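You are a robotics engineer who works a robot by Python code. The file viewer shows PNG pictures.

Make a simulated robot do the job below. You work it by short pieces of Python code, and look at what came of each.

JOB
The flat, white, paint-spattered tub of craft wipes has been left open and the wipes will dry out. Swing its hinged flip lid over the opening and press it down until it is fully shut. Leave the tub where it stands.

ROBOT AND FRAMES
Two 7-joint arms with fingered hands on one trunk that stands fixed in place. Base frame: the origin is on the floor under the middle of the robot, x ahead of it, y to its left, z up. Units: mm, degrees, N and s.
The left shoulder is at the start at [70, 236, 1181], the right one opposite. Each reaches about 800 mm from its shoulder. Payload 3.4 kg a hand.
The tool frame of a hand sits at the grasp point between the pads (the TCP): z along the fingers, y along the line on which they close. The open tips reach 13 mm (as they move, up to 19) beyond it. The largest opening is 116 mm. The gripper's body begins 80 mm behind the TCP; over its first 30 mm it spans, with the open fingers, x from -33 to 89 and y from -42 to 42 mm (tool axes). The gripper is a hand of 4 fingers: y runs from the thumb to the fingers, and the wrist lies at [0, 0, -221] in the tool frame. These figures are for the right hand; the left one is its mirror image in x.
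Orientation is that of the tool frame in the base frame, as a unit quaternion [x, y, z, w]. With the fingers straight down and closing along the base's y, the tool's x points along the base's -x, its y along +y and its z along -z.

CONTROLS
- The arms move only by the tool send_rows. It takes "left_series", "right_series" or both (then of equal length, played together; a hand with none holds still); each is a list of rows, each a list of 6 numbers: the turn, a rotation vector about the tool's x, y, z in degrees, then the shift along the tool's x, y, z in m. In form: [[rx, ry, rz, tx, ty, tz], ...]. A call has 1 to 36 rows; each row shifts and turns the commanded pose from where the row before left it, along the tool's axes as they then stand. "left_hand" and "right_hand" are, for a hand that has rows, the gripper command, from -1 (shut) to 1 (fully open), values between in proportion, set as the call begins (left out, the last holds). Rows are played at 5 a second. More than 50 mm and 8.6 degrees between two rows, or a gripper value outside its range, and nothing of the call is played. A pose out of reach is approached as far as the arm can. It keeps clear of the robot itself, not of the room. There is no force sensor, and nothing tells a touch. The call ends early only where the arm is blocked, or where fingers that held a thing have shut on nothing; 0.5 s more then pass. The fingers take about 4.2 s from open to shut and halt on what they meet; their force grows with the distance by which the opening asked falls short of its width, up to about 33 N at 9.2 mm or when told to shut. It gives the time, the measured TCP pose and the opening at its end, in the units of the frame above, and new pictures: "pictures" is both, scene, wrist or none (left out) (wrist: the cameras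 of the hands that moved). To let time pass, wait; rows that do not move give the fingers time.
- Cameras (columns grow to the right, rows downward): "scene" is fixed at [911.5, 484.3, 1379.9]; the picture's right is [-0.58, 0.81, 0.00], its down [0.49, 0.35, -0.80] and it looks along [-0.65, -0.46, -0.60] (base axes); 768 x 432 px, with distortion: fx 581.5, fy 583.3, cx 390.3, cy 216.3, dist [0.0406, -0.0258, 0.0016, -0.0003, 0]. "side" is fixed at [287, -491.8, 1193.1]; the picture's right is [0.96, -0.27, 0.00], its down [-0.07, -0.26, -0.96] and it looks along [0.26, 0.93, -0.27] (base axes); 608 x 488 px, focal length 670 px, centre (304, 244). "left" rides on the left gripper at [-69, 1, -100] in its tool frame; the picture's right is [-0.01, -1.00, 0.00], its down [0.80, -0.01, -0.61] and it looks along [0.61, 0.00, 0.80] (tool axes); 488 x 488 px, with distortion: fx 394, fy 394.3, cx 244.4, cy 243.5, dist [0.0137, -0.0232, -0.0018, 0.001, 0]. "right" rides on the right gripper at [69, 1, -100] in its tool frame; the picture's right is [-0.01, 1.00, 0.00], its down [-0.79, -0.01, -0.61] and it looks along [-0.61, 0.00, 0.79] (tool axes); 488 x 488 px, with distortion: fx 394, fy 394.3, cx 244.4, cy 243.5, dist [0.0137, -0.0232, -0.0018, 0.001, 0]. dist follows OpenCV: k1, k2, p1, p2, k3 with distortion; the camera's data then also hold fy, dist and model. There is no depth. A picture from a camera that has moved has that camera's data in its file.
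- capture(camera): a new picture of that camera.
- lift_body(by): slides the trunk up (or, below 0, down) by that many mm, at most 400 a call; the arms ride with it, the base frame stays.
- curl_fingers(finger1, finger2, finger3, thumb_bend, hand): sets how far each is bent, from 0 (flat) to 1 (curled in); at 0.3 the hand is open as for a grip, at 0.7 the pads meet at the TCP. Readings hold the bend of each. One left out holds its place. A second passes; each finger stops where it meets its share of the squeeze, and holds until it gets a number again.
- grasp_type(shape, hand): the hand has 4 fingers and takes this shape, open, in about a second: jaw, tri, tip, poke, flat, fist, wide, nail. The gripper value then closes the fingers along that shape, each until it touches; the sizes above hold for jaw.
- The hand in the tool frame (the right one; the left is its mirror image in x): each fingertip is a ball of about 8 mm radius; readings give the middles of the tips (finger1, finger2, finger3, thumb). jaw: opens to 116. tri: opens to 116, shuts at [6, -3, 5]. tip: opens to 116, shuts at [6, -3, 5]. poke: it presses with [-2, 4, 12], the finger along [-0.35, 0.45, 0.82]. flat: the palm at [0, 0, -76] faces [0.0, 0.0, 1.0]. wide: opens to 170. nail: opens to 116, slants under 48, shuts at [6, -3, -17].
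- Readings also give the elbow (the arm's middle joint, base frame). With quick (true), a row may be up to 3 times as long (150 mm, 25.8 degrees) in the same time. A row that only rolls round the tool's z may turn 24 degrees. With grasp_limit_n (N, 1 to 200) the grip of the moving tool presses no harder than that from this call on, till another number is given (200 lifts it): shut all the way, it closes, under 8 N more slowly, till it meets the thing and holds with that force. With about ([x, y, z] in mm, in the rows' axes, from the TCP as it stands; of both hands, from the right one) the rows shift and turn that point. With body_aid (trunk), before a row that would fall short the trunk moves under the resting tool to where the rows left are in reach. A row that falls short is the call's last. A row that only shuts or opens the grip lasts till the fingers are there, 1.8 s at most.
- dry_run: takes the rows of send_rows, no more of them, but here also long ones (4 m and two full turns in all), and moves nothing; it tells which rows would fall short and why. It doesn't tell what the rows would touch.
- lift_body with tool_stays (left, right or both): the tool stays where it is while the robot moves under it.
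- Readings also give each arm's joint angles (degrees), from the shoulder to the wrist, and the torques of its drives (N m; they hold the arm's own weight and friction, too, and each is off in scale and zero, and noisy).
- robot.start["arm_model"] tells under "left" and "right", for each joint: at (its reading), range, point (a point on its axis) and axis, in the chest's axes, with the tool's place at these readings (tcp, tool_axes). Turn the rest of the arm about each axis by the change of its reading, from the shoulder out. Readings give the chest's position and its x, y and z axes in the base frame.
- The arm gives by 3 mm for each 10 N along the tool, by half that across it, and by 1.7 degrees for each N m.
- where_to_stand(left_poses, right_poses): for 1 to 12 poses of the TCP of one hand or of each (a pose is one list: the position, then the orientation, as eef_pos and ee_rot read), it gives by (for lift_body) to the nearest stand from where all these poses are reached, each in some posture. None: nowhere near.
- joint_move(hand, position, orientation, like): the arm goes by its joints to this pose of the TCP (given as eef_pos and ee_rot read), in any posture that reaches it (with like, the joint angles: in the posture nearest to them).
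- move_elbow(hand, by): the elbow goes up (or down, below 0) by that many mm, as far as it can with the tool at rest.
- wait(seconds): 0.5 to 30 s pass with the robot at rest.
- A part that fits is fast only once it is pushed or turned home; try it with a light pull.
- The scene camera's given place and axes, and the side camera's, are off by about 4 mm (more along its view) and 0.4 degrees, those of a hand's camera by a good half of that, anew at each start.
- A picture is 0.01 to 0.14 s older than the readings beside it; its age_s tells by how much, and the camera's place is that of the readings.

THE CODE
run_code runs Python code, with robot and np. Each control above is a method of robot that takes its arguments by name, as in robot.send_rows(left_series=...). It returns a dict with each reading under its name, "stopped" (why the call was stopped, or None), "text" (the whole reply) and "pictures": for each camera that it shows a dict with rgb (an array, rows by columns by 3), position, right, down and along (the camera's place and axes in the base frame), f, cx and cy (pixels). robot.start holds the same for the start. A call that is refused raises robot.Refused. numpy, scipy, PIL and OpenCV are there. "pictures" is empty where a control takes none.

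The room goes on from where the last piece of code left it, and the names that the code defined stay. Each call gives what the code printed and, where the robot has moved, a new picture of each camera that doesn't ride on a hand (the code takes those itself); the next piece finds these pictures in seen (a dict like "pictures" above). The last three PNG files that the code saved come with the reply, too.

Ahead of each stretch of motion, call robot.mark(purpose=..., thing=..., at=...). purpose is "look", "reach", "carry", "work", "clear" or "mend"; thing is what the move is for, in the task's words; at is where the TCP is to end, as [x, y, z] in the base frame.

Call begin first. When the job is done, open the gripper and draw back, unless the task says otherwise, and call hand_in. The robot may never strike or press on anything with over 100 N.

Request:
begin()

```text
The code runs in /workdir/runs/start0.
time_s: 0.0
left_eef_pos: [316.2, 340.3, 1037.8]
left_ee_rot: [-0.001, 1.0, 0.0, 0.0]
left_gripper_width: 115.7
left_shape: jaw
left_bend: [0.3, 0.3, 0.3, 0.3]
left_fingertips: [[-18.9, 65.6, 5.2], [18.5, 65.7, 5.4], [19.4, -65.8, 4.5], [-18.9, -65.5, 4.9]]
left_joint angles: [-11.0, 79.8, 32.0, 135.1, -82.4, 111.7, -47.3]
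left_joint torques: [4.22, 8.0, 4.92, -0.32, -0.13, -0.13, 0.03]
left_elbow: [88.3, 509.4, 1143.4]
right_eef_pos: [566.8, -35.7, 1075.2]
right_ee_rot: [-0.001, 1.0, -0.001, -0.001]
right_gripper_width: 116.0
right_shape: jaw
right_bend: [0.3, 0.3, 0.3, 0.3]
right_fingertips: [[18.9, 66.1, 5.7], [-19.1, 66.1, 5.5], [-18.9, -66.3, 4.0], [19.4, -65.3, 5.0]]
right_joint angles: [92.2, 3.2, -67.1, 50.8, -103.3, 109.0, 135.8]
right_joint torques: [10.65, 1.68, 3.98, 1.14, -0.23, 0.18, 0.04]
right_elbow: [343.8, -223.0, 1202.9]
trunk travel left (down, up): [-688.0, 252.0]
chest position: [3.4, 1.4, 1181.2]
chest axes: [[1.0, 0.0004, -0.0025], [-0.0004, 1.0, -0.0014], [0.0025, 0.0014, 1.0]]
at 0 s; pictures: scene, side
```

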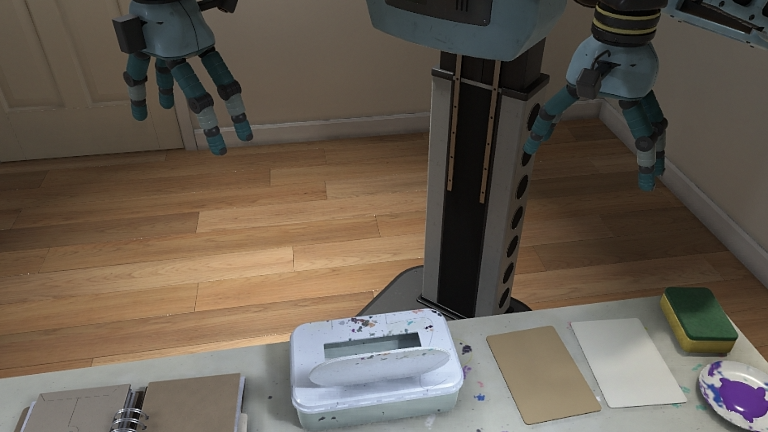

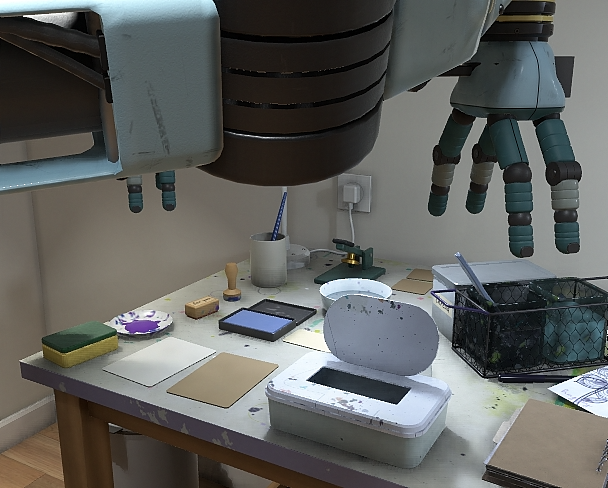

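```python
from PIL import Image
import cv2
print(robot.start.keys())
P={}
for c in ['scene','side','left','right']:
    r=robot.capture(camera=c)
    p=r['pictures'][c]; P[c]=p
    print(c,{k:v for k,v in p.items() if k!='rgb'})
    Image.fromarray(p['rgb']).save(f'{c}0.png')
def crop(p,box,s,name):
    im=Image.fromarray(p['rgb']).crop(box); im=im.resize((im.width*s,im.height*s),Image.BICUBIC); im.save(name)
crop(P['scene'],(270,290,490,432),5,'c1.png')
crop(P['side'],(250,280,470,480),5,'c2.png')
Image.fromarray(np.hstack([P['left']['rgb'],P['right']['rgb']])).save('c3.png')
print(robot.start['arm_model'])
```

```text
dict_keys(['stopped', 'text', 'time_s', 'left_eef_pos', 'left_ee_rot', 'left_gripper_width', 'left_shape', 'left_bend', 'left_fingertips', 'left_joint angles', 'left_joint torques', 'left_elbow', 'right_eef_pos', 'right_ee_rot', 'right_gripper_width', 'right_shape', 'right_bend', 'right_fingertips', 'right_joint angles', 'right_joint torques', 'right_elbow', 'trunk travel left (down, up)', 'chest position', 'chest axes', 'pictures', 'arm_model'])
scene {'position': array([ 911.5,  484.3, 1379.9]), 'right': array([-0.58  ,  0.8146,  0.    ]), 'down': array([ 0.4877,  0.3473, -0.801 ]), 'along': array([-0.6525, -0.4646, -0.5987]), 'f': 581.5, 'cx': 390.3, 'cy': 216.3, 'fy': 583.3, 'dist': array([ 0.0406, -0.0258,  0.0016, -0.0003,  0.    ]), 'model': 'radial', 'age_s': 0.122}
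side {'position': array([ 287. , -491.8, 1193.1]), 'right': array([ 0.9638, -0.2668,  0.    ]), 'down': array([-0.0708, -0.2558, -0.9641]), 'along': array([ 0.2572,  0.9292, -0.2654]), 'f': 670.4, 'cx': 304.0, 'cy': 244.0, 'age_s': 0.115}
left {'position': array([ 385.1,  341.8, 1136. ]), 'right': array([ 1.12e-02, -1.00e+00,  8.00e-04]), 'down': array([-0.795 , -0.0084,  0.6067]), 'along': array([-0.6066, -0.0074, -0.795 ]), 'f': 394.0, 'cx': 244.4, 'cy': 243.5, 'fy': 394.3, 'dist': array([ 0.0137, -0.0232, -0.0018,  0.001 ,  0.    ]), 'model': 'radial', 'age_s': 0.101}
right {'position': array([ 500.3,  -33.3, 1174.7]), 'right': array([ 8.8e-03,  1.0e+00, -3.0e-04]), 'down': array([ 0.7956, -0.0068,  0.6057]), 'along': array([ 0.6057, -0.0055, -0.7956]), 'f': 394.0, 'cx': 244.4, 'cy': 243.5, 'fy': 394.3, 'dist': array([ 0.0137, -0.0232, -0.0018,  0.001 ,  0.    ]), 'model': 'radial', 'age_s': 0.111}
{'left': {'at': [-11.04, 79.81, 32.02, 135.06, -82.39, 111.71, -47.28], 'range': [[-66.0, 170.0], [-23.0, 147.0], [-147.0, 147.0], [2.0, 144.0], [-164.0, 164.0], [-115.0, 115.0], [-172.0, 172.0]], 'point': [[67.0, 167.5, 0.5], [67.0, 234.4, 0.6], [64.3, 315.2, -13.5], [84.6, 506.4, -36.4], [169.0, 466.9, 3.2], [309.6, 336.7, 79.8], [309.8, 336.8, 24.8]], 'axis': [[0.0, -1.0, -0.0014], [0.982, 0.0003, -0.189], [0.0334, -0.9845, 0.1723], [0.3629, -0.1487, -0.9199], [-0.6814, 0.631, -0.3708], [0.678, 0.735, 0.0048], [-0.0039, -0.0029, 1.0]], 'slides': [False, False, False, False, False, False, False], 'tcp': [310.5, 337.3, -141.6], 'tool_axes': [[-1.0, -0.0005, -0.0039], [-0.0005, 1.0, 0.0029], [0.0039, 0.0029, -1.0]]}, 'right': {'at': [92.21, 3.16, -67.14, 50.78, -103.3, 108.99, 135.81], 'range': [[-66.0, 170.0], [-23.0, 147.0], [-147.0, 147.0], [2.0, 144.0], [-164.0, 164.0],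 [-115.0, 115.0], [-172.0, 172.0]], 'point': [[67.0, -170.8, 0.0], [67.0, -237.7, -0.1], [148.9, -242.3, 3.3], [340.9, -226.5, 22.4], [426.3, -178.6, 48.2], [562.0, -38.7, 116.1], [562.2, -38.6, 61.1]], 'axis': [[0.0, -1.0, -0.0014], [0.0412, 0.0014, -0.9992], [0.9976, -0.0551, 0.041], [-0.0593, -0.3891, 0.9193], [0.6577, 0.6775, 0.3292], [-0.7171, 0.697, -0.0016], [0.004, 0.0018, -1.0]], 'slides': [False, False, False, False, False, False, False], 'tcp': [562.9, -38.3, -105.3], 'tool_axes': [[-1.0, -0.0001, -0.004], [-0.0001, 1.0, 0.0018], [0.004, 0.0018, -1.0]]}}
at 0 s; pictures: c1.png, c2.png, c3.png
```

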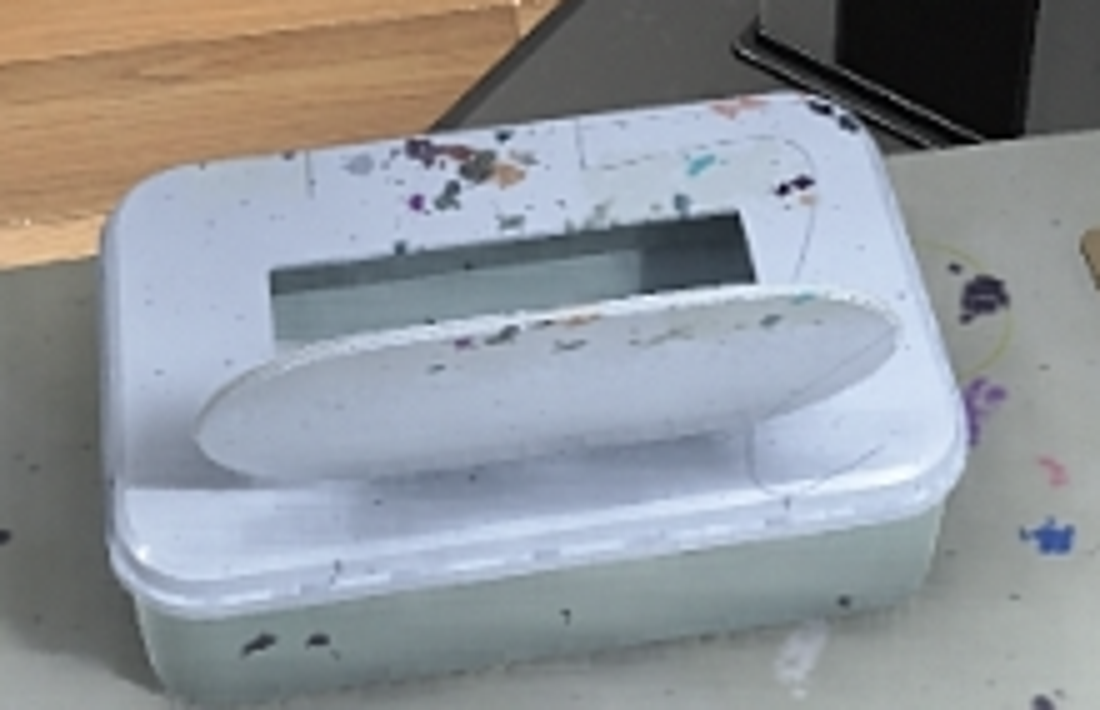

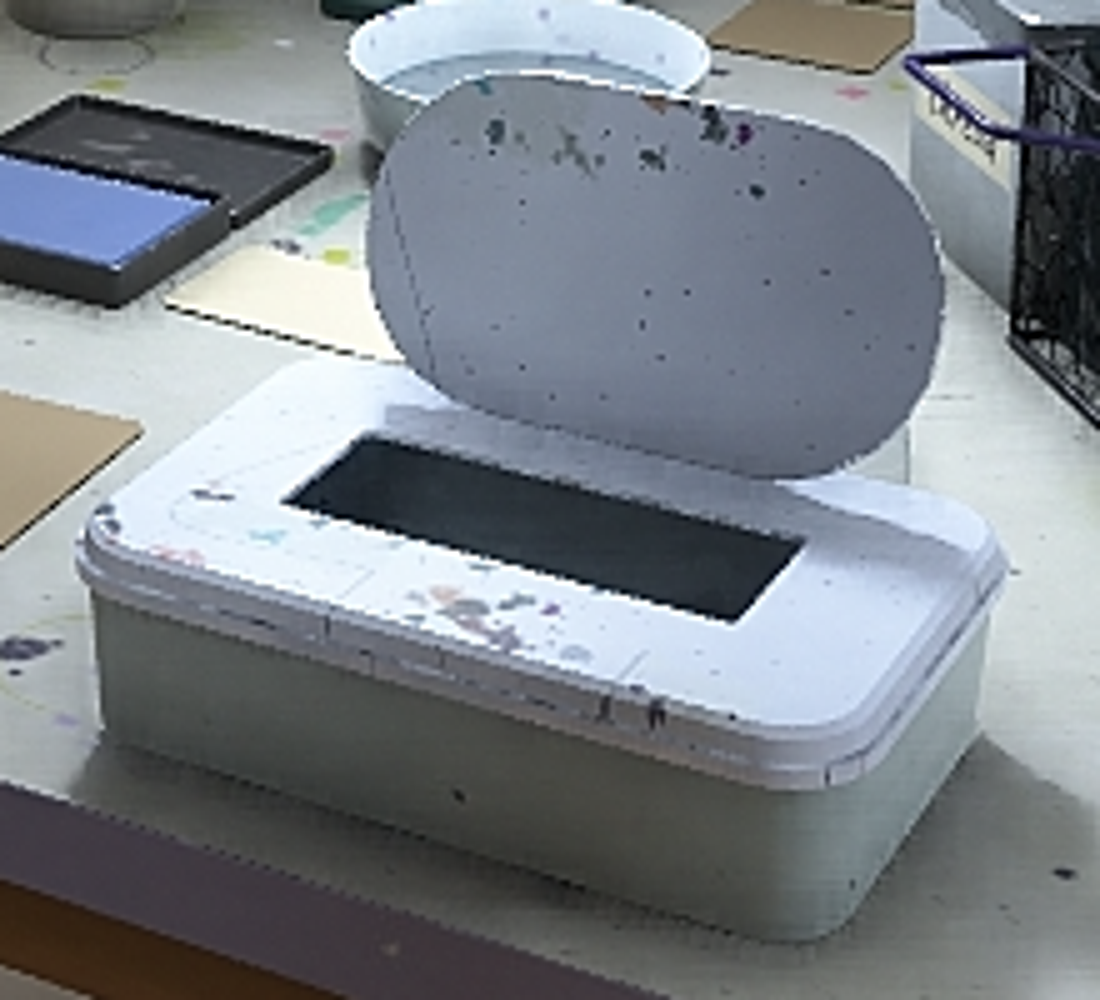

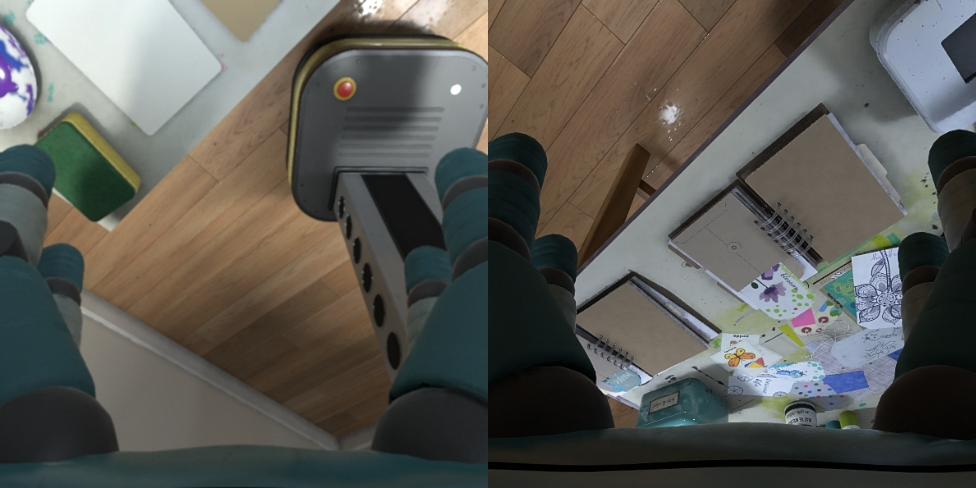

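```python
def K(p): return np.array([[p['f'],0,p['cx']],[0,p.get('fy',p['f']),p['cy']],[0,0,1]])
def D(p): return np.array(p.get('dist',np.zeros(5)),float)
def Rm(p): return np.array([p['right'],p['down'],p['along']],float)
def ray(p,uv):
    n=cv2.undistortPoints(np.array([[uv]],float),K(p),D(p))[0,0]
    d=Rm(p).T@np.array([n[0],n[1],1]); return np.array(p['position'],float),d/np.linalg.norm(d)
def proj(p,X):
    X=np.atleast_2d(X).astype(float); c=(X-p['position'])@Rm(p).T
    return cv2.projectPoints(c,np.zeros(3),np.zeros(3),K(p),D(p))[0][:,0]
def tri(*obs):
    A=np.zeros((3,3));b=np.zeros(3);rs=[]
    for p,uv in obs:
        o,d=ray(p,uv);M=np.eye(3)-np.outer(d,d);A+=M;b+=M@o;rs.append((o,M))
    X=np.linalg.solve(A,b);return X,[float(np.linalg.norm(M@(X-o))) for o,M in rs]
def onz(p,uv,z):
    o,d=ray(p,uv);return o+d*(z-o[2])/d[2]
sc=lambda u,v:(270+u/5-.5,290+v/5-.5); sd=lambda u,v:(250+u/5-.5,280+v/5-.5)
np.set_printoptions(precision=1,suppress=True)
pairs={'openFL':((740,210),(283,502)),'openFR':((270,270),(735,622)),'teal':((803,298),(485,87)),'orange':((578,320),(655,103)),'purple':((463,343),(744,133)),'dark':((436,368),(757,190)),'dark2':((770,321),(496,131)),'toppurple':((417,203),(550,608)),'topteal':((700,163),(265,537)),'toporange':((508,175),(443,595)),'topdark':((795,185),(212,494))}
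T={}
for k,(a,b) in pairs.items():
    T[k],e=tri((P['scene'],sc(*a)),(P['side'],sd(*b)));print(k,T[k],np.round(e,1))
z=np.mean([T[k][2] for k in ['openFL','openFR','toppurple','topteal','toporange','topdark']]);print(z)
for k,uv in dict(BR=(806,540),BL=(365,432),FL=(283,502),FR=(735,622),hL=(480,412),hR=(770,478)).items(): print(k,onz(P['side'],sd(*uv),z))
crop(P['right'],(348,0,488,160),6,'c3.png')
```

```text
openFL [483.8 219.1 821.2] [2.9 2.9]
openFR [566.1 134.6 820.9] [2. 2.]
teal [555.5 280.2 898.9] [2.2 2.2]
orange [589.6 246.8 902.5] [1.5 1.5]
purple [606.1 229.2 899.2] [1.6 1.6]
dark [606.8 222.  886.8] [1.7 1.7]
dark2 [556.9 273.7 888.8] [1.7 1.7]
toppurple [528.2 151.1 821.3] [1.9 1.9]
topteal [475.4 202.1 821.1] [2. 2.]
toporange [507.1 164.1 820.9] [1.9 1.9]
topdark [468.4 226.3 821.6] [2.4 2.4]
821.1727795199175
BR [598.8 164.1 821.2]
BL [515.6 246.9 821.2]
FL [485.4 215.6 821.2]
FR [567.3 132.4 821.2]
hL [547.3 250.2 821.2]
hR [603.6 196.1 821.2]
at 0 s; pictures: c3.png
```

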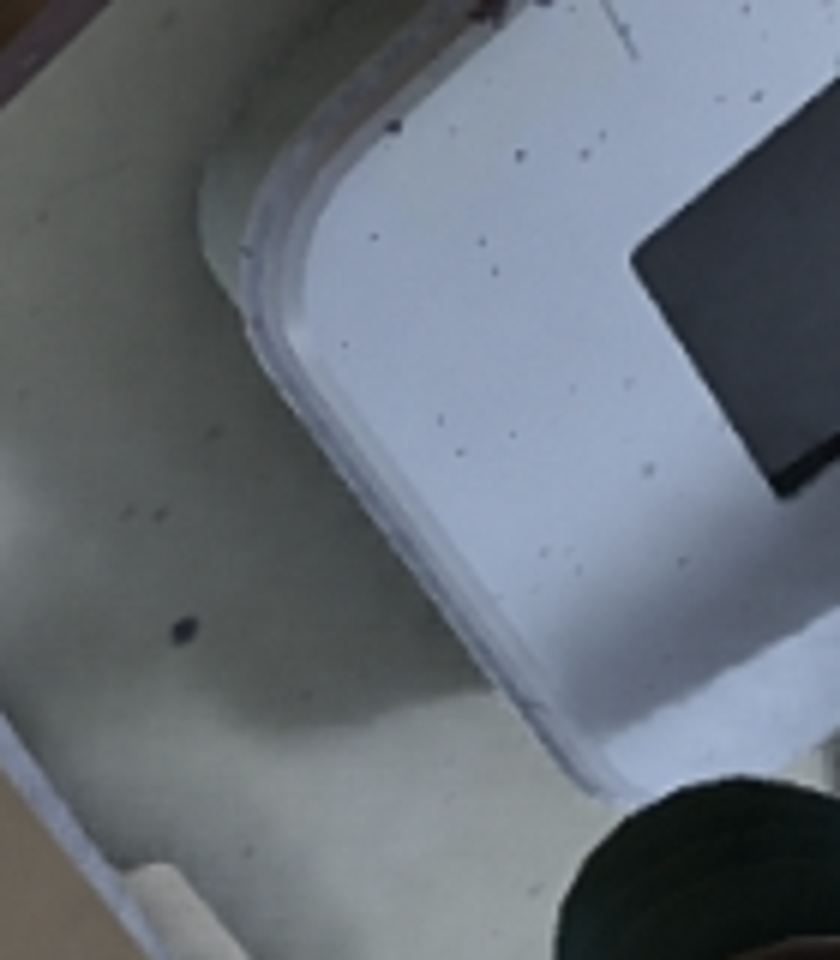

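```python
rc=lambda u,v:(348+u/6-.5,v/6-.5)
print(tri((P['scene'],sc(270,270)),(P['side'],sd(735,622)),(P['right'],rc(630,260))))
print(tri((P['side'],sd(806,540)),(P['right'],rc(782,500))))
print(tri((P['side'],sd(735,622)),(P['right'],rc(630,260))))
print('table spot',tri((P['side'],sd(1063,873)),(P['right'],rc(184,630)),(P['scene'],sc(2,537))))
print('table spot',tri((P['side'],sd(22,650)),(P['scene'],sc(983,297))))
O=np.array([541.,191,821.]); u=np.array([.700,-.714,0]);u/=np.linalg.norm(u); zz=np.array([0,0,1.]); v=np.cross(zz,u)
B=np.array([u,v,zz]); loc=lambda X:(np.array(X)-O)@B.T; wor=lambda x:O+np.array(x)@B
for k in T: print(k,loc(T[k]))
# lid outline fit
so=[(367,245),(385,160),(440,97),(520,73),(655,95),(800,121),(880,160),(930,225),(944,300),(925,390),(870,452),(790,478),(640,449),(490,415),(420,375),(382,320)]
co=[(196,435),(225,392),(300,352),(400,331),(580,305),(750,285),(850,292),(902,325),(860,375),(770,412),(300,482),(230,470)]
from scipy.optimize import least_squares
def lidpts(q,n=400):
    u0,hv,hz,ang,W,L,r,yaw=q
    pts=[]
    for cx,cy,a0 in [(W/2-r,L-r,0),(-W/2+r,L-r,90),(-W/2+r,r,180),(W/2-r,r,270)]:
        for a in np.linspace(a0,a0+90,30): pts.append((cx+r*np.cos(np.radians(a)),cy+r*np.sin(np.radians(a))))
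    pts=np.array(pts+[pts[0]]);a=np.radians(ang)
    X=np.c_[pts[:,0]+u0,hv+pts[:,1]*np.cos(a)+pts[:,0]*np.radians(yaw),hz+pts[:,1]*np.sin(a)]
    return wor(X)
def dpoly(pl,p):
    a=pl[:-1];d=pl[1:]-a;t=np.clip(((p-a)*d).sum(1)/((d*d).sum(1)+1e-9),0,1);return np.linalg.norm(a+d*t[:,None]-p,axis=1).min()
def res(q):
    X=lidpts(q);a=proj(P['side'],X);b=proj(P['scene'],X)
    return [dpoly(a,np.array(sd(*p))) for p in so]+[dpoly(b,np.array(sc(*p))) for p in co]
f=least_squares(res,[0,45,2,110,155,86,40,0]);print(f.x,np.round(f.fun,1))
for k,uv in dict(a=(100,540),b=(450,645),c=(790,725),d=(985,535),e=(300,362),f=(900,487)).items(): print(k,loc(onz(P['side'],sd(*uv),821)))
for k,uv in dict(a=(550,535),b=(550,120),c=(108,380),d=(915,260)).items(): print(k,loc(onz(P['scene'],sc(*uv),821)))
crop(P['side'],(300,220,608,420),4,'c1.png')
```

```text
(array([566.5, 134.7, 821. ]), [2.1902613381823532, 1.830200491306916, 0.46280097041053453])
(array([599.2, 166.5, 820. ]), [0.6217242363771167, 0.6217242363770341])
(array([567.7, 135. , 819.8]), [0.6505737268492021, 0.6505737268493205])
table spot (array([634.2, 102. , 765.6]), [1.770102712766461, 0.6136484331021821, 1.3127488360170543])
table spot (array([428. , 263.2, 765.7]), [2.25005554031862, 2.2500555403187135])
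openFL [-60.1 -21.2   0.2]
openFR [ 57.9 -21.5  -0.1]
teal [-53.5  72.8  77.9]
orange [-5.9 73.8 81.5]
purple [18.3 73.2 78.2]
dark [24.  68.7 65.8]
dark2 [-47.9  69.2  67.8]
toppurple [ 19.5 -37.1   0.3]
topteal [-53.9 -39.1   0.1]
toporange [ -4.5 -43.   -0.1]
topdark [-76.  -27.1   0.6]
[ -1.   44.5   1.5  71.4 155.   87.2  42.4   0.6] [1.4 1.3 1.2 0.5 0.2 0.1 0.2 0.9 0.8 1.2 0.9 0.3 0.1 0.4 0.6 1.  2.2 1.5
 0.  0.3 0.7 0.5 0.9 3.2 0.3 0.9 0.3 0.7]
a [-84.2 -60.6   0. ]
b [  9.5 -63.1   0. ]
c [ 87.2 -57.1   0. ]
d [95.2 46.3  0. ]
e [-92.8  49.6   0. ]
f [69.2 59.9  0. ]
a [-1.7 64.9  0. ]
b [-19.7 -61.4   0. ]
c [96.2  5.3  0. ]
d [-102.8   -0.4    0. ]
at 0 s; pictures: c1.png
```

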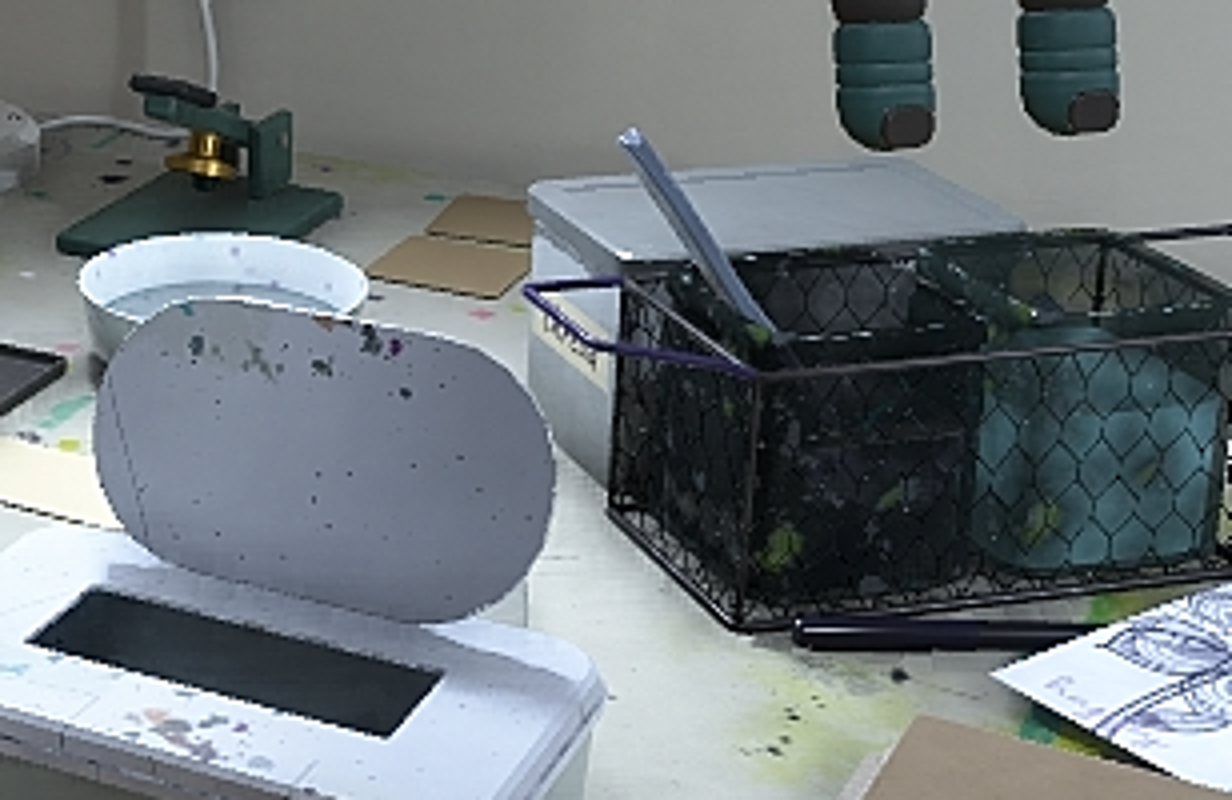

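```python
s2=lambda a,b:(300+a/4-.5,220+b/4-.5)
for k,uv in dict(basketNear=(738,630),basketLeft=(610,513),boxleft=(530,425),whitething=(527,622),bowlbottom=(100,375)).items():
    X=onz(P['side'],s2(*uv),765.6);print(k,X,loc(X))
def vert(p,uv,xy):
    o,d=ray(p,uv);t=np.dot(np.array(xy)-o[:2],d[:2])/np.dot(d[:2],d[:2]);return o+t*d
bn=onz(P['side'],s2(738,630),765.6);top=vert(P['side'],s2(755,375),bn[:2]);print('basket top',top)
for uv in [(525,290),(590,345)]: X=onz(P['side'],s2(*uv),top[2]);print('handle',X,loc(X))
for z in [880,900,920,940]: X=onz(P['side'],s2(628,130),z);print('pen',X,loc(X))
for z in [800,815]: X=onz(P['side'],s2(222,282),z);print('bowl',X,loc(X))
from scipy.spatial.transform import Rotation as Ro, Slerp
R0=Ro.from_quat(robot.start['left_ee_rot']);p0=np.array(robot.start['left_eef_pos'])
Rv=Ro.from_matrix(np.array([-v,-u,-zz]).T);print(np.linalg.det(np.array([-v,-u,-zz])),Rv.as_quat().round(3).tolist())
def rows(p,R,poses):
    out=[]
    for q,Q in poses:
        out.append(list((R.inv()*Q).as_rotvec(degrees=True))+list(R.inv().apply(q-p)/1000));p,R=q,Q
    return [[float(x) for x in r] for r in out]
ps=[(wor([0,70,130]),Rv),(wor([0,105,110]),Rv),(wor([0,105,65]),Rv),(wor([0,40,70]),Rv),(wor([0,-30,10]),Rv)]
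print(robot.dry_run(left_series=rows(p0,R0,ps))['text'])
crop(P['side'],(390,340,470,400),12,'c1.png')
```

```text
basketNear [756.9 263.5 765.6] [ 99.4 204.9 -55.4]
basketLeft [760.3 364.8 765.6] [ 29.4 278.2 -55.4]
boxleft [769.9 453.8 765.6] [-27.4 347.4 -55.4]
whitething [688.6 288.8 765.6] [ 33.5 173.8 -55.4]
bowlbottom [614.2 556.  765.6] [-209.4  307.8  -55.4]
basket top [756.1 264.  860.5]
handle [718.9 363.9 860.5] [  1.1 248.1  39.5]
handle [715.4 305.1 860.5] [ 40.6 204.4  39.5]
pen [824.8 486.8 880. ] [-12.6 409.7  59. ]
pen [790.4 424.3 900. ] [  8.  341.4  79. ]
pen [756.1 361.8 920. ] [ 28.6 273.1  99. ]
pen [721.7 299.3 940. ] [ 49.2 204.8 119. ]
bowl [673.1 565.  800. ] [-174.6  356.2  -21. ]
bowl [658.4 524.7 815. ] [-156.1  317.4   -6. ]
0.9999999999999999 [-0.378, 0.926, -0.0, -0.0]
left hand would fall short: row 1, 2, 3, 4, 5 (row 1: joint 1, 2 at its end (1 is at the shoulder); short by 24.0 mm and 3.0 degrees; another posture of the arm reaches the last pose; with body_aid the robot looks for a place from which the rows are in reach)
left fingertips at the last pose, as now bent (base frame): [[485.0, 229.0, 826.0], [458.0, 203.0, 826.0], [550.0, 108.0, 826.0], [577.0, 135.0, 826.0]]
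at 0 s; pictures: scene, side, c1.png
```

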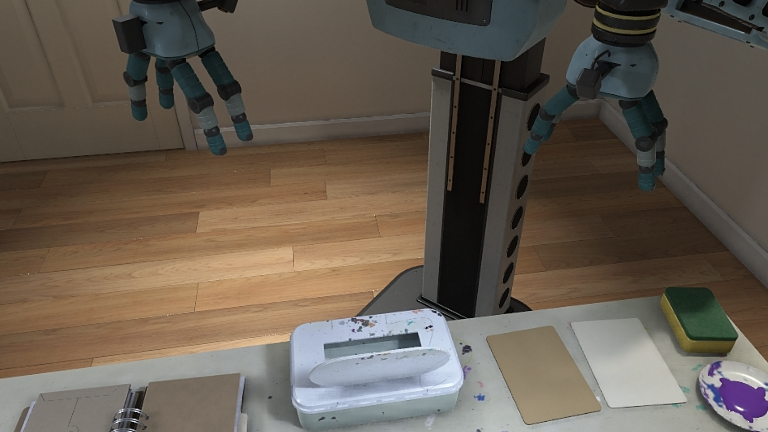

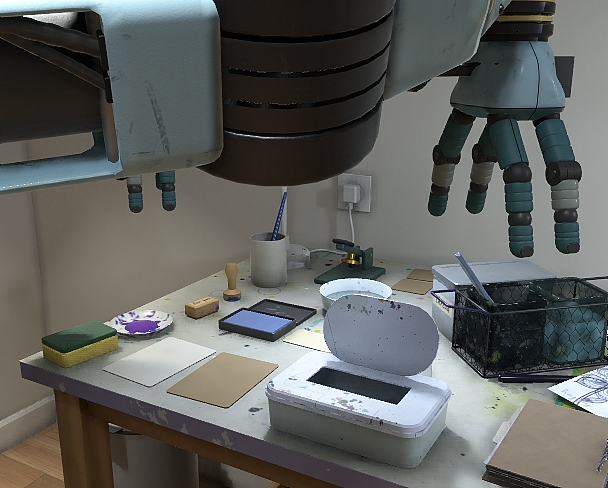

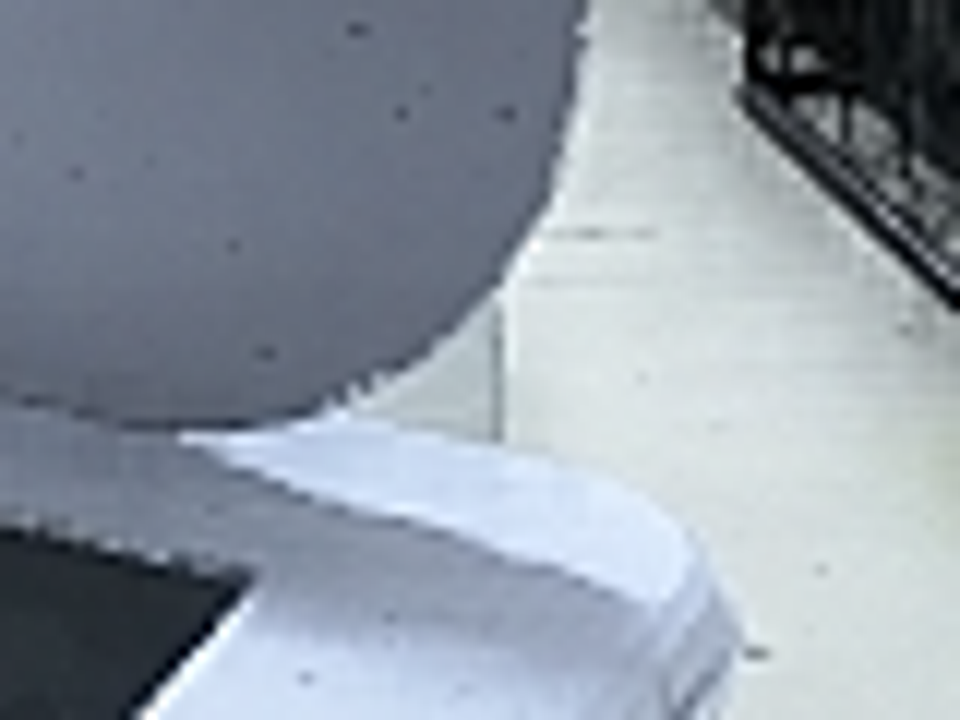

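```python
AM=robot.start['arm_model'];CP=np.array(robot.start['chest position']);CA=np.array(robot.start['chest axes'])
def fk(q,h='left'):
    m=AM[h];R=np.eye(3);t=np.zeros(3);pts=[]
    for i in range(7):
        a=np.array(m['axis'][i]);a/=np.linalg.norm(a);p=np.array(m['point'][i]);pts.append(CP+(R@p+t)@CA)
        r=Ro.from_rotvec(a*np.radians(q[i]-m['at'][i])).as_matrix();t=t+R@(p-r@p);R=R@r
    return CP+(R@np.array(m['tcp'])+t)@CA,Ro.from_matrix(CA.T@R@np.array(m['tool_axes']).T),np.array(pts)
def ik(p,R,q0,h='left',w=.02):
    rg=np.array(AM[h]['range']);q0=np.clip(q0,rg[:,0]+.1,rg[:,1]-.1)
    def f(q):
        a,b,_=fk(q,h);return np.r_[a-p,3*(b*R.inv()).as_rotvec(degrees=True),w*(q-q0)]
    s=least_squares(f,q0,bounds=(rg[:,0],rg[:,1]));return s.x,np.linalg.norm(s.fun[:6]),fk(s.x,h)[2][3]
q0=np.array(AM['left']['at'])
def tilt(t,yaw=0): return Ro.from_rotvec(np.radians(t)*u)*Ro.from_rotvec(np.radians(yaw)*zz)*Rv
for t in [0,15]:
    q=q0
    for p,_ in ps:
        q,e,el=ik(p,tilt(t),q);print(t,q,round(e,1),el)
def line(pa,Ra,pb,Rb,n):
    s=Slerp([0,1],Ro.concatenate([Ra,Rb]));return [(pa+(pb-pa)*k/n,s(k/n)) for k in range(1,n+1)]
for name,R in [('v',Rv),('t15',tilt(15)),('yaw-45',tilt(0,-45)),('yaw-90',tilt(0,-90)),('leanx15',Ro.from_rotvec([0,-np.radians(15),0])*Rv),('leanu25',Ro.from_rotvec(-v*np.radians(25))*Rv)]:
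    pp=line(p0,R0,ps[0][0],R,10)+[(p,R) for p,_ in ps[1:]]
    d=robot.dry_run(left_series=rows(p0,R0,pp));print(name,R.apply([0,0,1]).round(2).tolist(),d['text'].split('\n')[0])
print(d.keys())
```

```text
0 [-66.  147.   48.3  73.8 -61.9  66.5 -17. ] 16.8 [ 298.3  366.9 1261.9]
0 [-66.  147.   42.6  71.1 -58.5  59.9 -22.3] 29.8 [ 298.1  368.6 1259.6]
0 [-66.  147.   36.   75.7 -57.3  49.7 -21.4] 42.0 [ 297.7  370.7 1257.2]
0 [-66.  147.   41.3  83.6 -63.3  53.9 -10.9] 25.5 [ 298.1  369.  1259.1]
0 [-66.  147.   36.6  98.3 -72.4  40.8   4.1] 41.4 [ 297.8  370.5 1257.4]
15 [-66.  147.   51.1  83.  -81.8  66.   -1.1] 8.0 [ 298.3  366.1 1263.1]
15 [-66.  147.   45.3  79.2 -79.1  58.5  -6.1] 18.2 [ 298.2  367.8 1260.7]
15 [-66.  147.   38.4  83.1 -80.   48.2  -2.9] 31.7 [ 297.9  369.9 1258. ]
15 [-66.  147.   43.7  92.1 -86.   54.5   8.3] 21.1 [ 298.2  368.3 1260. ]
15 [-66.  147.   38.3 105.5 -96.6  44.3  25. ] 45.1 [ 297.9  370.  1258. ]
v [0.0, 0.0, -1.0] left hand would fall short: row 10, 11, 12, 13, 14 (row 10: joint 1, 2 at its end (1 is at the shoulder); short by 25.0 mm and 4.0 degrees; another posture of the arm reaches the last pose; with body_aid the robot looks for a place from which the rows are in reach)
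t15 [0.18, 0.18, -0.97] left hand would fall short: row 10, 11, 12, 13, 14 (row 10: joint 1, 2 at its end (1 is at the shoulder); short by 11.0 mm and 2.0 degrees; another posture of the arm reaches the last pose; with body_aid the robot looks for a place from which the rows are in reach)
yaw-45 [0.0, 0.0, -1.0] left hand would fall short: row 10, 11, 12, 13, 14 (row 10: joint 1, 2 at its end (1 is at the shoulder); short by 26.0 mm and 0.0 degrees; another posture of the arm reaches the last pose; with body_aid the robot looks for a place from which the rows are in reach)
yaw-90 [0.0, 0.0, -1.0] left hand would fall short: row 10, 11, 12, 13, 14 (row 10: joint 1, 2 at its end (1 is at the shoulder); short by 25.0 mm and 4.0 degrees; another posture of the arm reaches the last pose; with body_aid the robot looks for a place from which the rows are in reach)
leanx15 [0.26, 0.0, -0.97] left hand would fall short: row 12, 13, 14 (row 12: joint 1, 2 at its end (1 is at the shoulder); short by 33.0 mm and 0.0 degrees; another posture of the arm reaches the last pose; with body_aid the robot looks for a place from which the rows are in reach)
leanu25 [0.3, -0.3, -0.91] every row is in reach
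dict_keys(['stopped', 'text', 'every row is in reach', 'left fingertips at the last pose, as now bent (base frame)', 'pictures'])
at 0 s; pictures: scene, side
```

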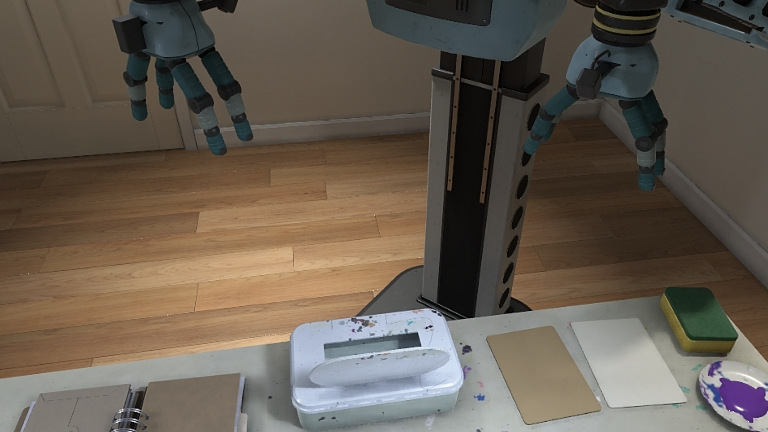

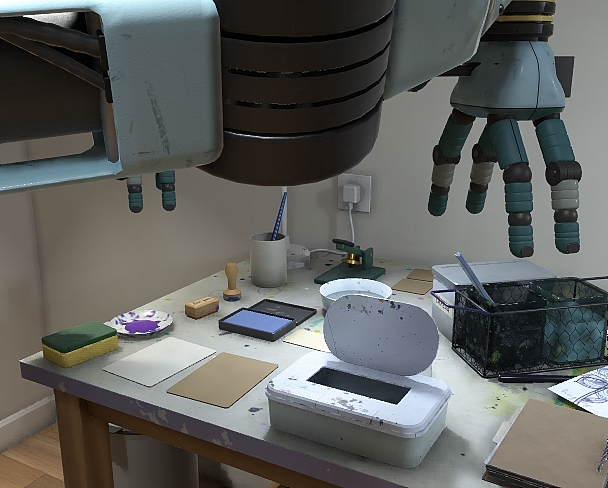

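```python
robot.mark(purpose='reach',thing='flip lid of the tub of craft wipes',at=wor([0,100,70]).round().tolist())
r=robot.grasp_type(shape='poke',hand='left');print(r['text'])
a=robot.capture(camera='scene')['pictures']['scene'];crop(a,(500,0,720,220),4,'c1.png')
b=robot.capture(camera='left')['pictures']['left'];crop(b,(0,0,488,488),2,'c2.png')
for seed in [(60,30,-40,70,-70,80,0),(40,40,-20,70,-70,80,0),(80,30,-70,70,-70,80,0)]:
    q=np.array(seed,float)
    for p,_ in ps[1:]:
        q,e,el=ik(p,Rv,q);print(q,round(e,1),el)
```

```text
time_s: 1.6
left_eef_pos: [315.8, 340.2, 1038.1]
left_ee_rot: [-0.001, 1.0, 0.0, 0.0]
left_gripper_width: 0.0
left_shape: poke
left_bend: [0.72, 0.73, 0.73, 0.7]
left_fingertips: [[-18.6, 13.0, -15.9], [18.9, 11.5, -18.8], [18.6, -12.5, -18.7], [-2.9, 1.8, 3.6]]
left_joint angles: [-11.0, 79.7, 32.1, 135.1, -82.3, 111.8, -47.2]
left_joint torques: [4.4, 7.87, 5.09, -0.15, -0.15, -0.11, 0.06]
left_elbow: [88.3, 509.4, 1143.4]
right_eef_pos: [566.6, -35.9, 1075.1]
right_ee_rot: [-0.001, 1.0, -0.001, -0.001]
right_gripper_width: 116.0
right_shape: jaw
right_bend: [0.3, 0.3, 0.3, 0.3]
right_fingertips: [[18.9, 66.1, 5.7], [-19.1, 66.1, 5.5], [-18.9, -66.3, 4.0], [19.4, -65.3, 5.0]]
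right_joint angles: [92.2, 3.1, -67.2, 50.7, -103.3, 109.0, 135.8]
right_joint torques: [10.29, 1.7, 3.96, 1.1, -0.22, 0.15, 0.05]
right_elbow: [343.8, -223.0, 1202.9]
trunk travel left (down, up): [-688.0, 252.0]
chest position: [3.4, 1.4, 1181.2]
chest axes: [[1.0, 0.0, -0.0025], [0.0, 1.0, -0.0014], [0.0025, 0.0014, 1.0]]
[  78.4   28.1  -70.4   50.1 -106.9   94.   -25.9] 0.0 [ 321.1  340.9 1139.6]
[  74.5   26.8  -71.4   47.5 -107.8   88.9  -27. ] 0.0 [ 319.8  335.2 1121.7]
[  70.9   33.8  -71.3   70.6 -107.5   91.9  -11.7] 0.0 [ 302.3  365.7 1110.8]
[  63.2   34.4  -74.4   82.5 -111.6   86.9    0.1] 0.0 [ 289.1  367.7 1079.3]
[  74.    26.2  -59.6   50.1 -116.    97.6  -27.3] 0.0 [ 320.6  334.7 1124.4]
[  70.3   25.1  -60.6   47.5 -117.    92.4  -28.4] 0.0 [ 318.1  329.6 1107.5]
[  64.5   31.4  -60.    70.6 -115.8   96.9  -13.7] 0.0 [ 298.9  357.2 1088.2]
[  55.5   31.9  -63.    82.5 -119.4   92.5   -2.6] 0.0 [ 280.3  358.8 1053.1]
[ 86.2  29.4 -88.3  50.1 -92.4  87.8 -24.8] 0.0 [ 322.2  345.1 1165.5]
[ 81.9  28.  -89.2  47.5 -93.3  83.  -25.9] 0.0 [ 322.8  338.9 1146. ]
[ 82.   35.3 -89.8  70.6 -94.7  83.7 -10.1] 0.0 [ 307.6  370.8 1148.1]
[  76.1   35.6  -93.    82.5 -100.    77.6    2.7] 0.0 [ 302.   371.8 1122.3]
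at 2 s; pictures: scene, side, c1.png, c2.png
```

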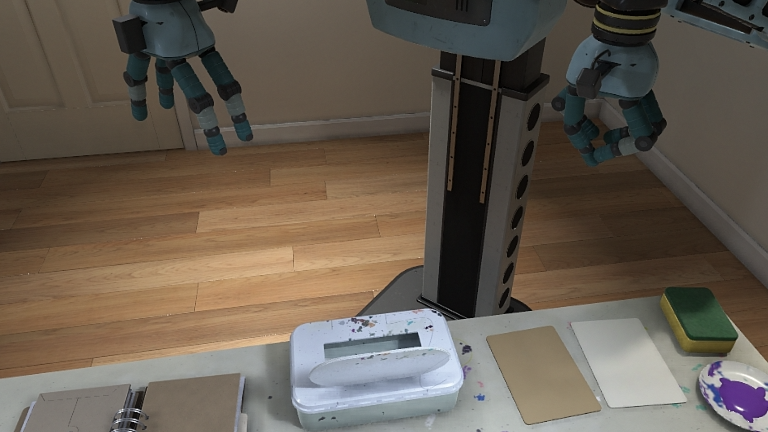

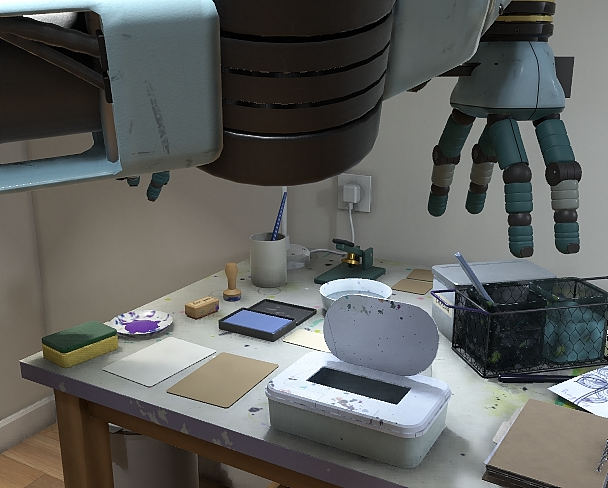

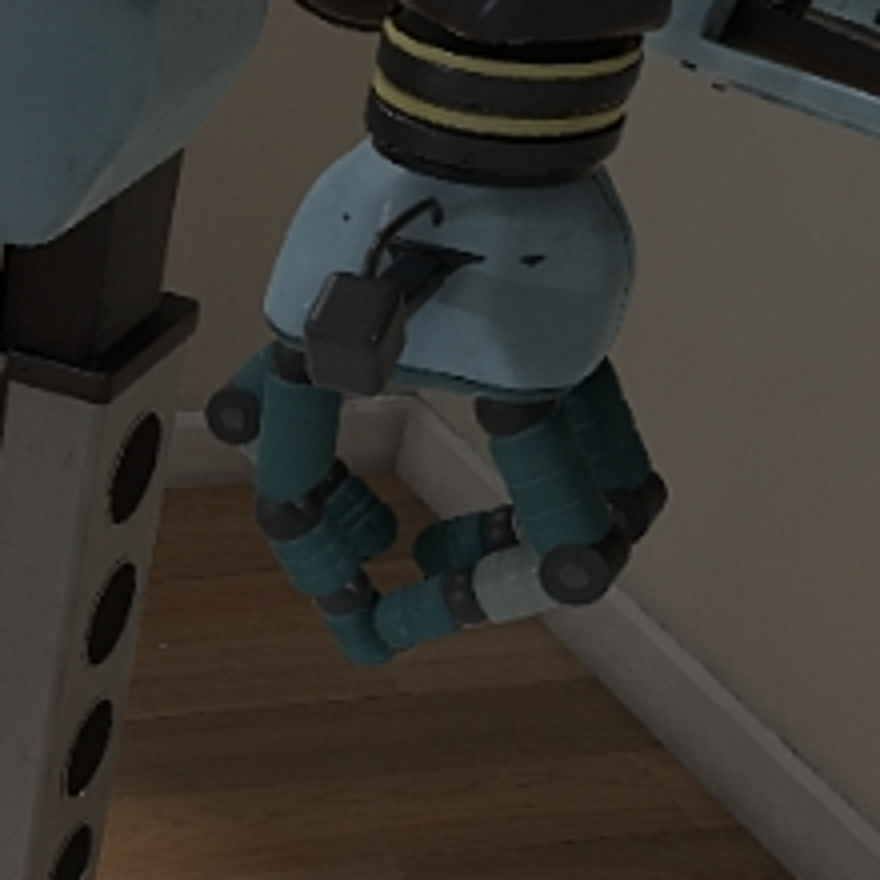

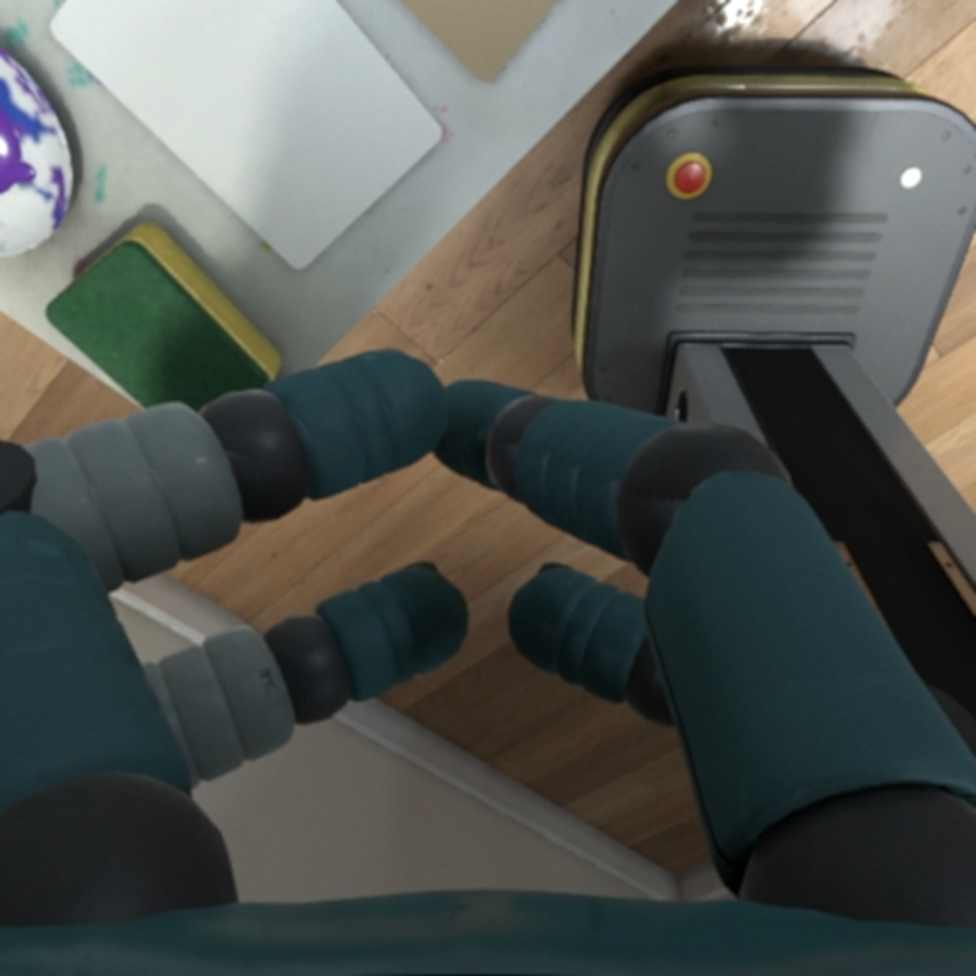

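```python
pA=wor([0,108,135])
qs=np.array(r['left_joint angles'])
for seed in [(60,30,-40,70,-70,80,0),(40,40,-20,70,-70,80,0),(80,30,-70,70,-70,80,0)]:
    qA,e,el=ik(pA,Rv,np.array(seed,float));print('goal',qA,e,el)
    for s in np.linspace(0,1,9):
        a,b,pts=fk(qs+(qA-qs)*s);print('  ',a,loc(a),(b.apply([0,0,1])*100).round(),pts[3])
# rows alternative
pc=np.array(r['left_eef_pos']);Rc=Ro.from_quat(r['left_ee_rot'])
for mid in [[370,310,950],[400,290,945],[360,280,960]]:
    Rm_=Slerp([0,1],Ro.concatenate([Rc,Rv]))(.4)
    pp=line(pc,Rc,np.array(mid,float),Rm_,4)+line(np.array(mid,float),Rm_,wor([0,108,120]),Rv,7)+[(wor([0,116,44]),Rv),(wor([0,50,50]),Rv),(wor([0,-33,8]),Rv)]
    print(mid,robot.dry_run(left_series=rows(pc,Rc,pp))['text'].split('\n')[0])
```

```text
goal [  81.    27.8  -70.1   49.2 -106.3   96.4  -26.5] 0.017362587239415403 [ 323.3  339.6 1151.2]
   [ 313.1  338.4 1038.6] [-264.8  -59.6  217.6] [   0.   -0. -100.] [  87.6  507.7 1143.4]
   [ 351.4  348.5 1022.6] [-245.2  -25.2  201.6] [  1. -16. -99.] [  97.9  500.5 1111.7]
   [390.7 348.3 999.4] [-217.5    2.7  178.4] [  2. -30. -95.] [ 120.   488.5 1084.5]
   [430.8 335.2 973.5] [-180.1   22.3  152.5] [  0. -39. -92.] [ 151.6  471.8 1065.7]
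   [470.4 311.5 949.6] [-135.5   33.9  128.6] [ -3. -43. -90.] [ 189.6  451.  1058.2]
   [507.9 284.  931.6] [-89.6  41.5 110.6] [ -6. -41. -91.] [ 229.8  426.6 1063.6]
   [543.7 262.  923. ] [-48.8  51.6 102. ] [ -8. -33. -94.] [ 268.   399.3 1082. ]
   [579.9 254.4 928.5] [-18.   72.1 107.5] [ -7. -19. -98.] [ 300.2  370.1 1112. ]
   [618.1 266.6 956. ] [ -0. 108. 135.] [   0.   -0. -100.] [ 323.3  339.6 1151.2]
goal [  76.7   26.   -59.5   49.2 -115.4  100.   -27.8] 0.02340824064814834 [ 323.5  333.6 1136.6]
   [ 313.1  338.4 1038.6] [-264.8  -59.6  217.6] [   0.   -0. -100.] [  87.6  507.7 1143.4]
   [ 353.5  354.1 1025.1] [-247.7  -19.7  204.1] [  3. -15. -99.] [  97.   500.4 1111. ]
   [ 393.7  360.2 1003.3] [-223.9   13.3  182.3] [  5. -27. -96.] [ 118.1  488.2 1082.8]
   [434.5 352.9 977.5] [-190.1   37.3  156.5] [  4. -35. -93.] [ 148.9  471.2 1062.5]
   [475.  333.1 953.2] [-147.7   52.3  132.2] [  2. -39. -92.] [ 186.2  449.8 1053.2]
   [513.6 306.3 935. ] [-101.5   61.1  114. ] [ -2. -38. -92.] [ 226.3  424.7 1056.2]
   [549.6 280.9 926.6] [-58.2  69.  105.6] [ -4. -31. -95.] [ 265.1  396.4 1072.1]
   [583.9 265.6 931.7] [-23.2  82.9 110.7] [ -4. -18. -98.] [ 298.5  365.8 1099.6]
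   [618.1 266.6 956. ] [ -0. 108. 135.] [   0.   -0. -100.] [ 323.5  333.6 1136.6]
goal [ 88.6  29.1 -87.8  49.2 -91.9  90.4 -25.5] 0.014077693618415899 [ 323.2  343.9 1176.3]
   [ 313.1  338.4 1038.6] [-264.8  -59.6  217.6] [   0.   -0. -100.] [  87.6  507.7 1143.4]
   [ 348.   338.9 1018.5] [-240.8  -34.2  197.5] [ -1. -19. -98.] [  99.4  500.4 1111.9]
   [385.3 327.9 993.4] [-206.7  -15.3  172.4] [ -3. -35. -94.] [ 123.4  488.2 1085.6]
   [423.6 304.8 967.2] [-163.4   -4.2  146.2] [ -7. -45. -89.] [ 157.1  471.4 1068.9]
   [460.7 274.2 943.5] [-115.6    0.9  122.5] [-11. -49. -87.] [ 196.6  450.5 1064.6]
   [495.9 245.4 925. ] [-70.4   5.9 104. ] [-15. -46. -88.] [ 237.3  426.4 1074.3]
   [531.5 229.2 915.2] [-33.9  19.9  94.2] [-15. -36. -92.] [ 274.5  400.  1097.5]
   [571.6 235.1 921.2] [-10.   52.7 100.2] [-11. -21. -97.] [ 304.2  372.1 1132.5]
   [618.1 266.6 956. ] [ -0. 108. 135.] [   0.   -0. -100.] [ 323.2  343.9 1176.3]
[370, 310, 950] left hand would fall short: row 10, 11, 12, 13, 14 (row 10: joint 1, 2 at its end (1 is at the shoulder); short by 10.0 mm and 1.0 degrees; another posture of the arm reaches the last pose; with body_aid the robot looks for a place from which the rows are in reach)
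[400, 290, 945] left hand would fall short: row 10, 11, 12, 13, 14 (row 10: joint 1, 2 at its end (1 is at the shoulder); short by 15.0 mm and 2.0 degrees; another posture of the arm reaches the last pose; with body_aid the robot looks for a place from which the rows are in reach)
[360, 280, 960] left hand would fall short: row 10, 11, 12, 13, 14 (row 10: joint 1, 2 at its end (1 is at the shoulder); short by 10.0 mm and 1.0 degrees; another posture of the arm reaches the last pose; with body_aid the robot looks for a place from which the rows are in reach)
at 2 s; pictures: scene, side
```

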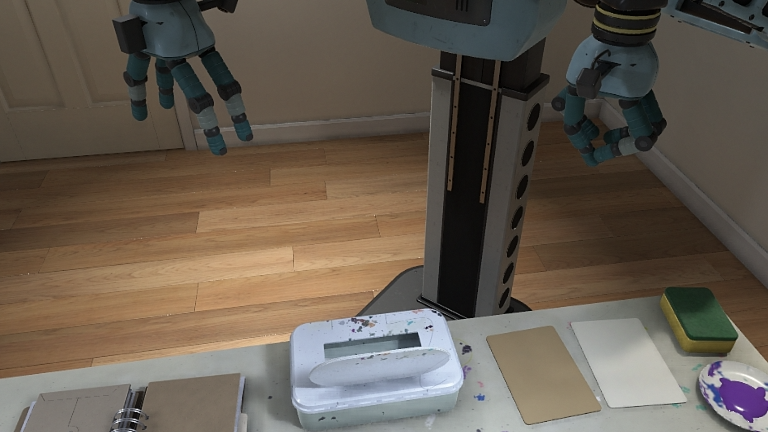

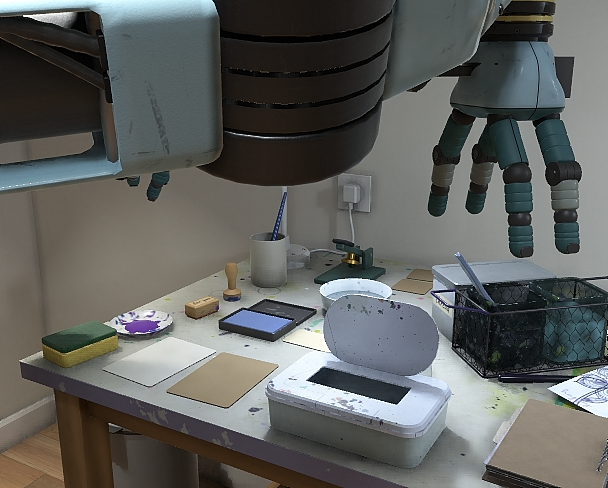

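```python
pA=wor([-20,105,158])
qA,e,el=ik(pA,Rv,np.array((60,30,-40,70,-70,80,0),float));print(qA,e)
path=np.array([loc(fk(qs+(qA-qs)*s)[0]) for s in np.linspace(0,1,21)]);print(path[:,2].min())
assert path[:,2].min()>120
robot.mark(purpose='reach',thing='flip lid of the tub of craft wipes',at=wor([0,114,47]).round().tolist())
r=robot.joint_move(hand='left',position=pA.tolist(),orientation=Rv.as_quat().tolist(),like=qA.tolist());print(r['text'])
b=robot.capture(camera='left')['pictures']['left'];P['l1']=b
def overlay(p,polys,s,name,box=None):
    box=box or (0,0,p['rgb'].shape[1],p['rgb'].shape[0])
    im=Image.fromarray(p['rgb']).crop(box);im=np.array(im.resize((im.width*s,im.height*s),Image.BICUBIC))
    for X in polys:
        a=((proj(p,X)+.5-np.array(box[:2]))*s).round().astype(np.int32);cv2.polylines(im,[a],True,(255,0,0),1)
    Image.fromarray(im).save(name)
opening=wor([[-60,-21.5,0],[58,-21.5,0],[58,23,0],[-60,23,0]])
overlay(b,[lidpts(f.x),opening],2,'c1.png')
```

```text
[  81.    33.1  -67.7   57.5 -105.9  100.3  -24.1] 0.01191066743346704
127.18852408017847
time_s: 5.1
left_eef_pos: [602.3, 278.4, 978.9]
left_ee_rot: [-0.378, 0.926, 0.0, -0.001]
left_gripper_width: 0.0
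left_shape: poke
left_bend: [0.73, 0.73, 0.73, 0.23]
left_fingertips: [[-18.8, 13.4, -20.7], [18.9, 13.1, -21.1], [18.6, -13.4, -21.3], [-0.3, 1.0, 6.3]]
left_joint angles: [81.2, 33.9, -68.2, 59.1, -105.2, 100.4, -23.1]
left_joint torques: [13.73, 1.2, 5.56, 1.83, -0.06, -0.05, 0.04]
left_elbow: [310.8, 366.5, 1154.6]
right_eef_pos: [566.8, -35.9, 1075.1]
right_ee_rot: [-0.001, 1.0, -0.001, -0.001]
right_gripper_width: 116.0
right_shape: jaw
right_bend: [0.3, 0.3, 0.3, 0.3]
right_fingertips: [[18.9, 66.1, 5.7], [-19.1, 66.1, 5.5], [-18.9, -66.3, 4.0], [19.4, -65.3, 5.0]]
right_joint angles: [92.3, 3.2, -67.1, 51.2, -103.2, 109.2, 136.1]
right_joint torques: [10.61, 1.35, 3.69, 1.13, -0.23, 0.19, 0.04]
right_elbow: [343.8, -223.0, 1202.9]
trunk travel left (down, up): [-688.0, 252.0]
chest position: [4.7, -0.8, 1181.2]
chest axes: [[1.0, 0.0, -0.0037], [0.0, 1.0, -0.0009], [0.0037, 0.0009, 1.0]]
at 5 s; pictures: scene, side, c1.png
```

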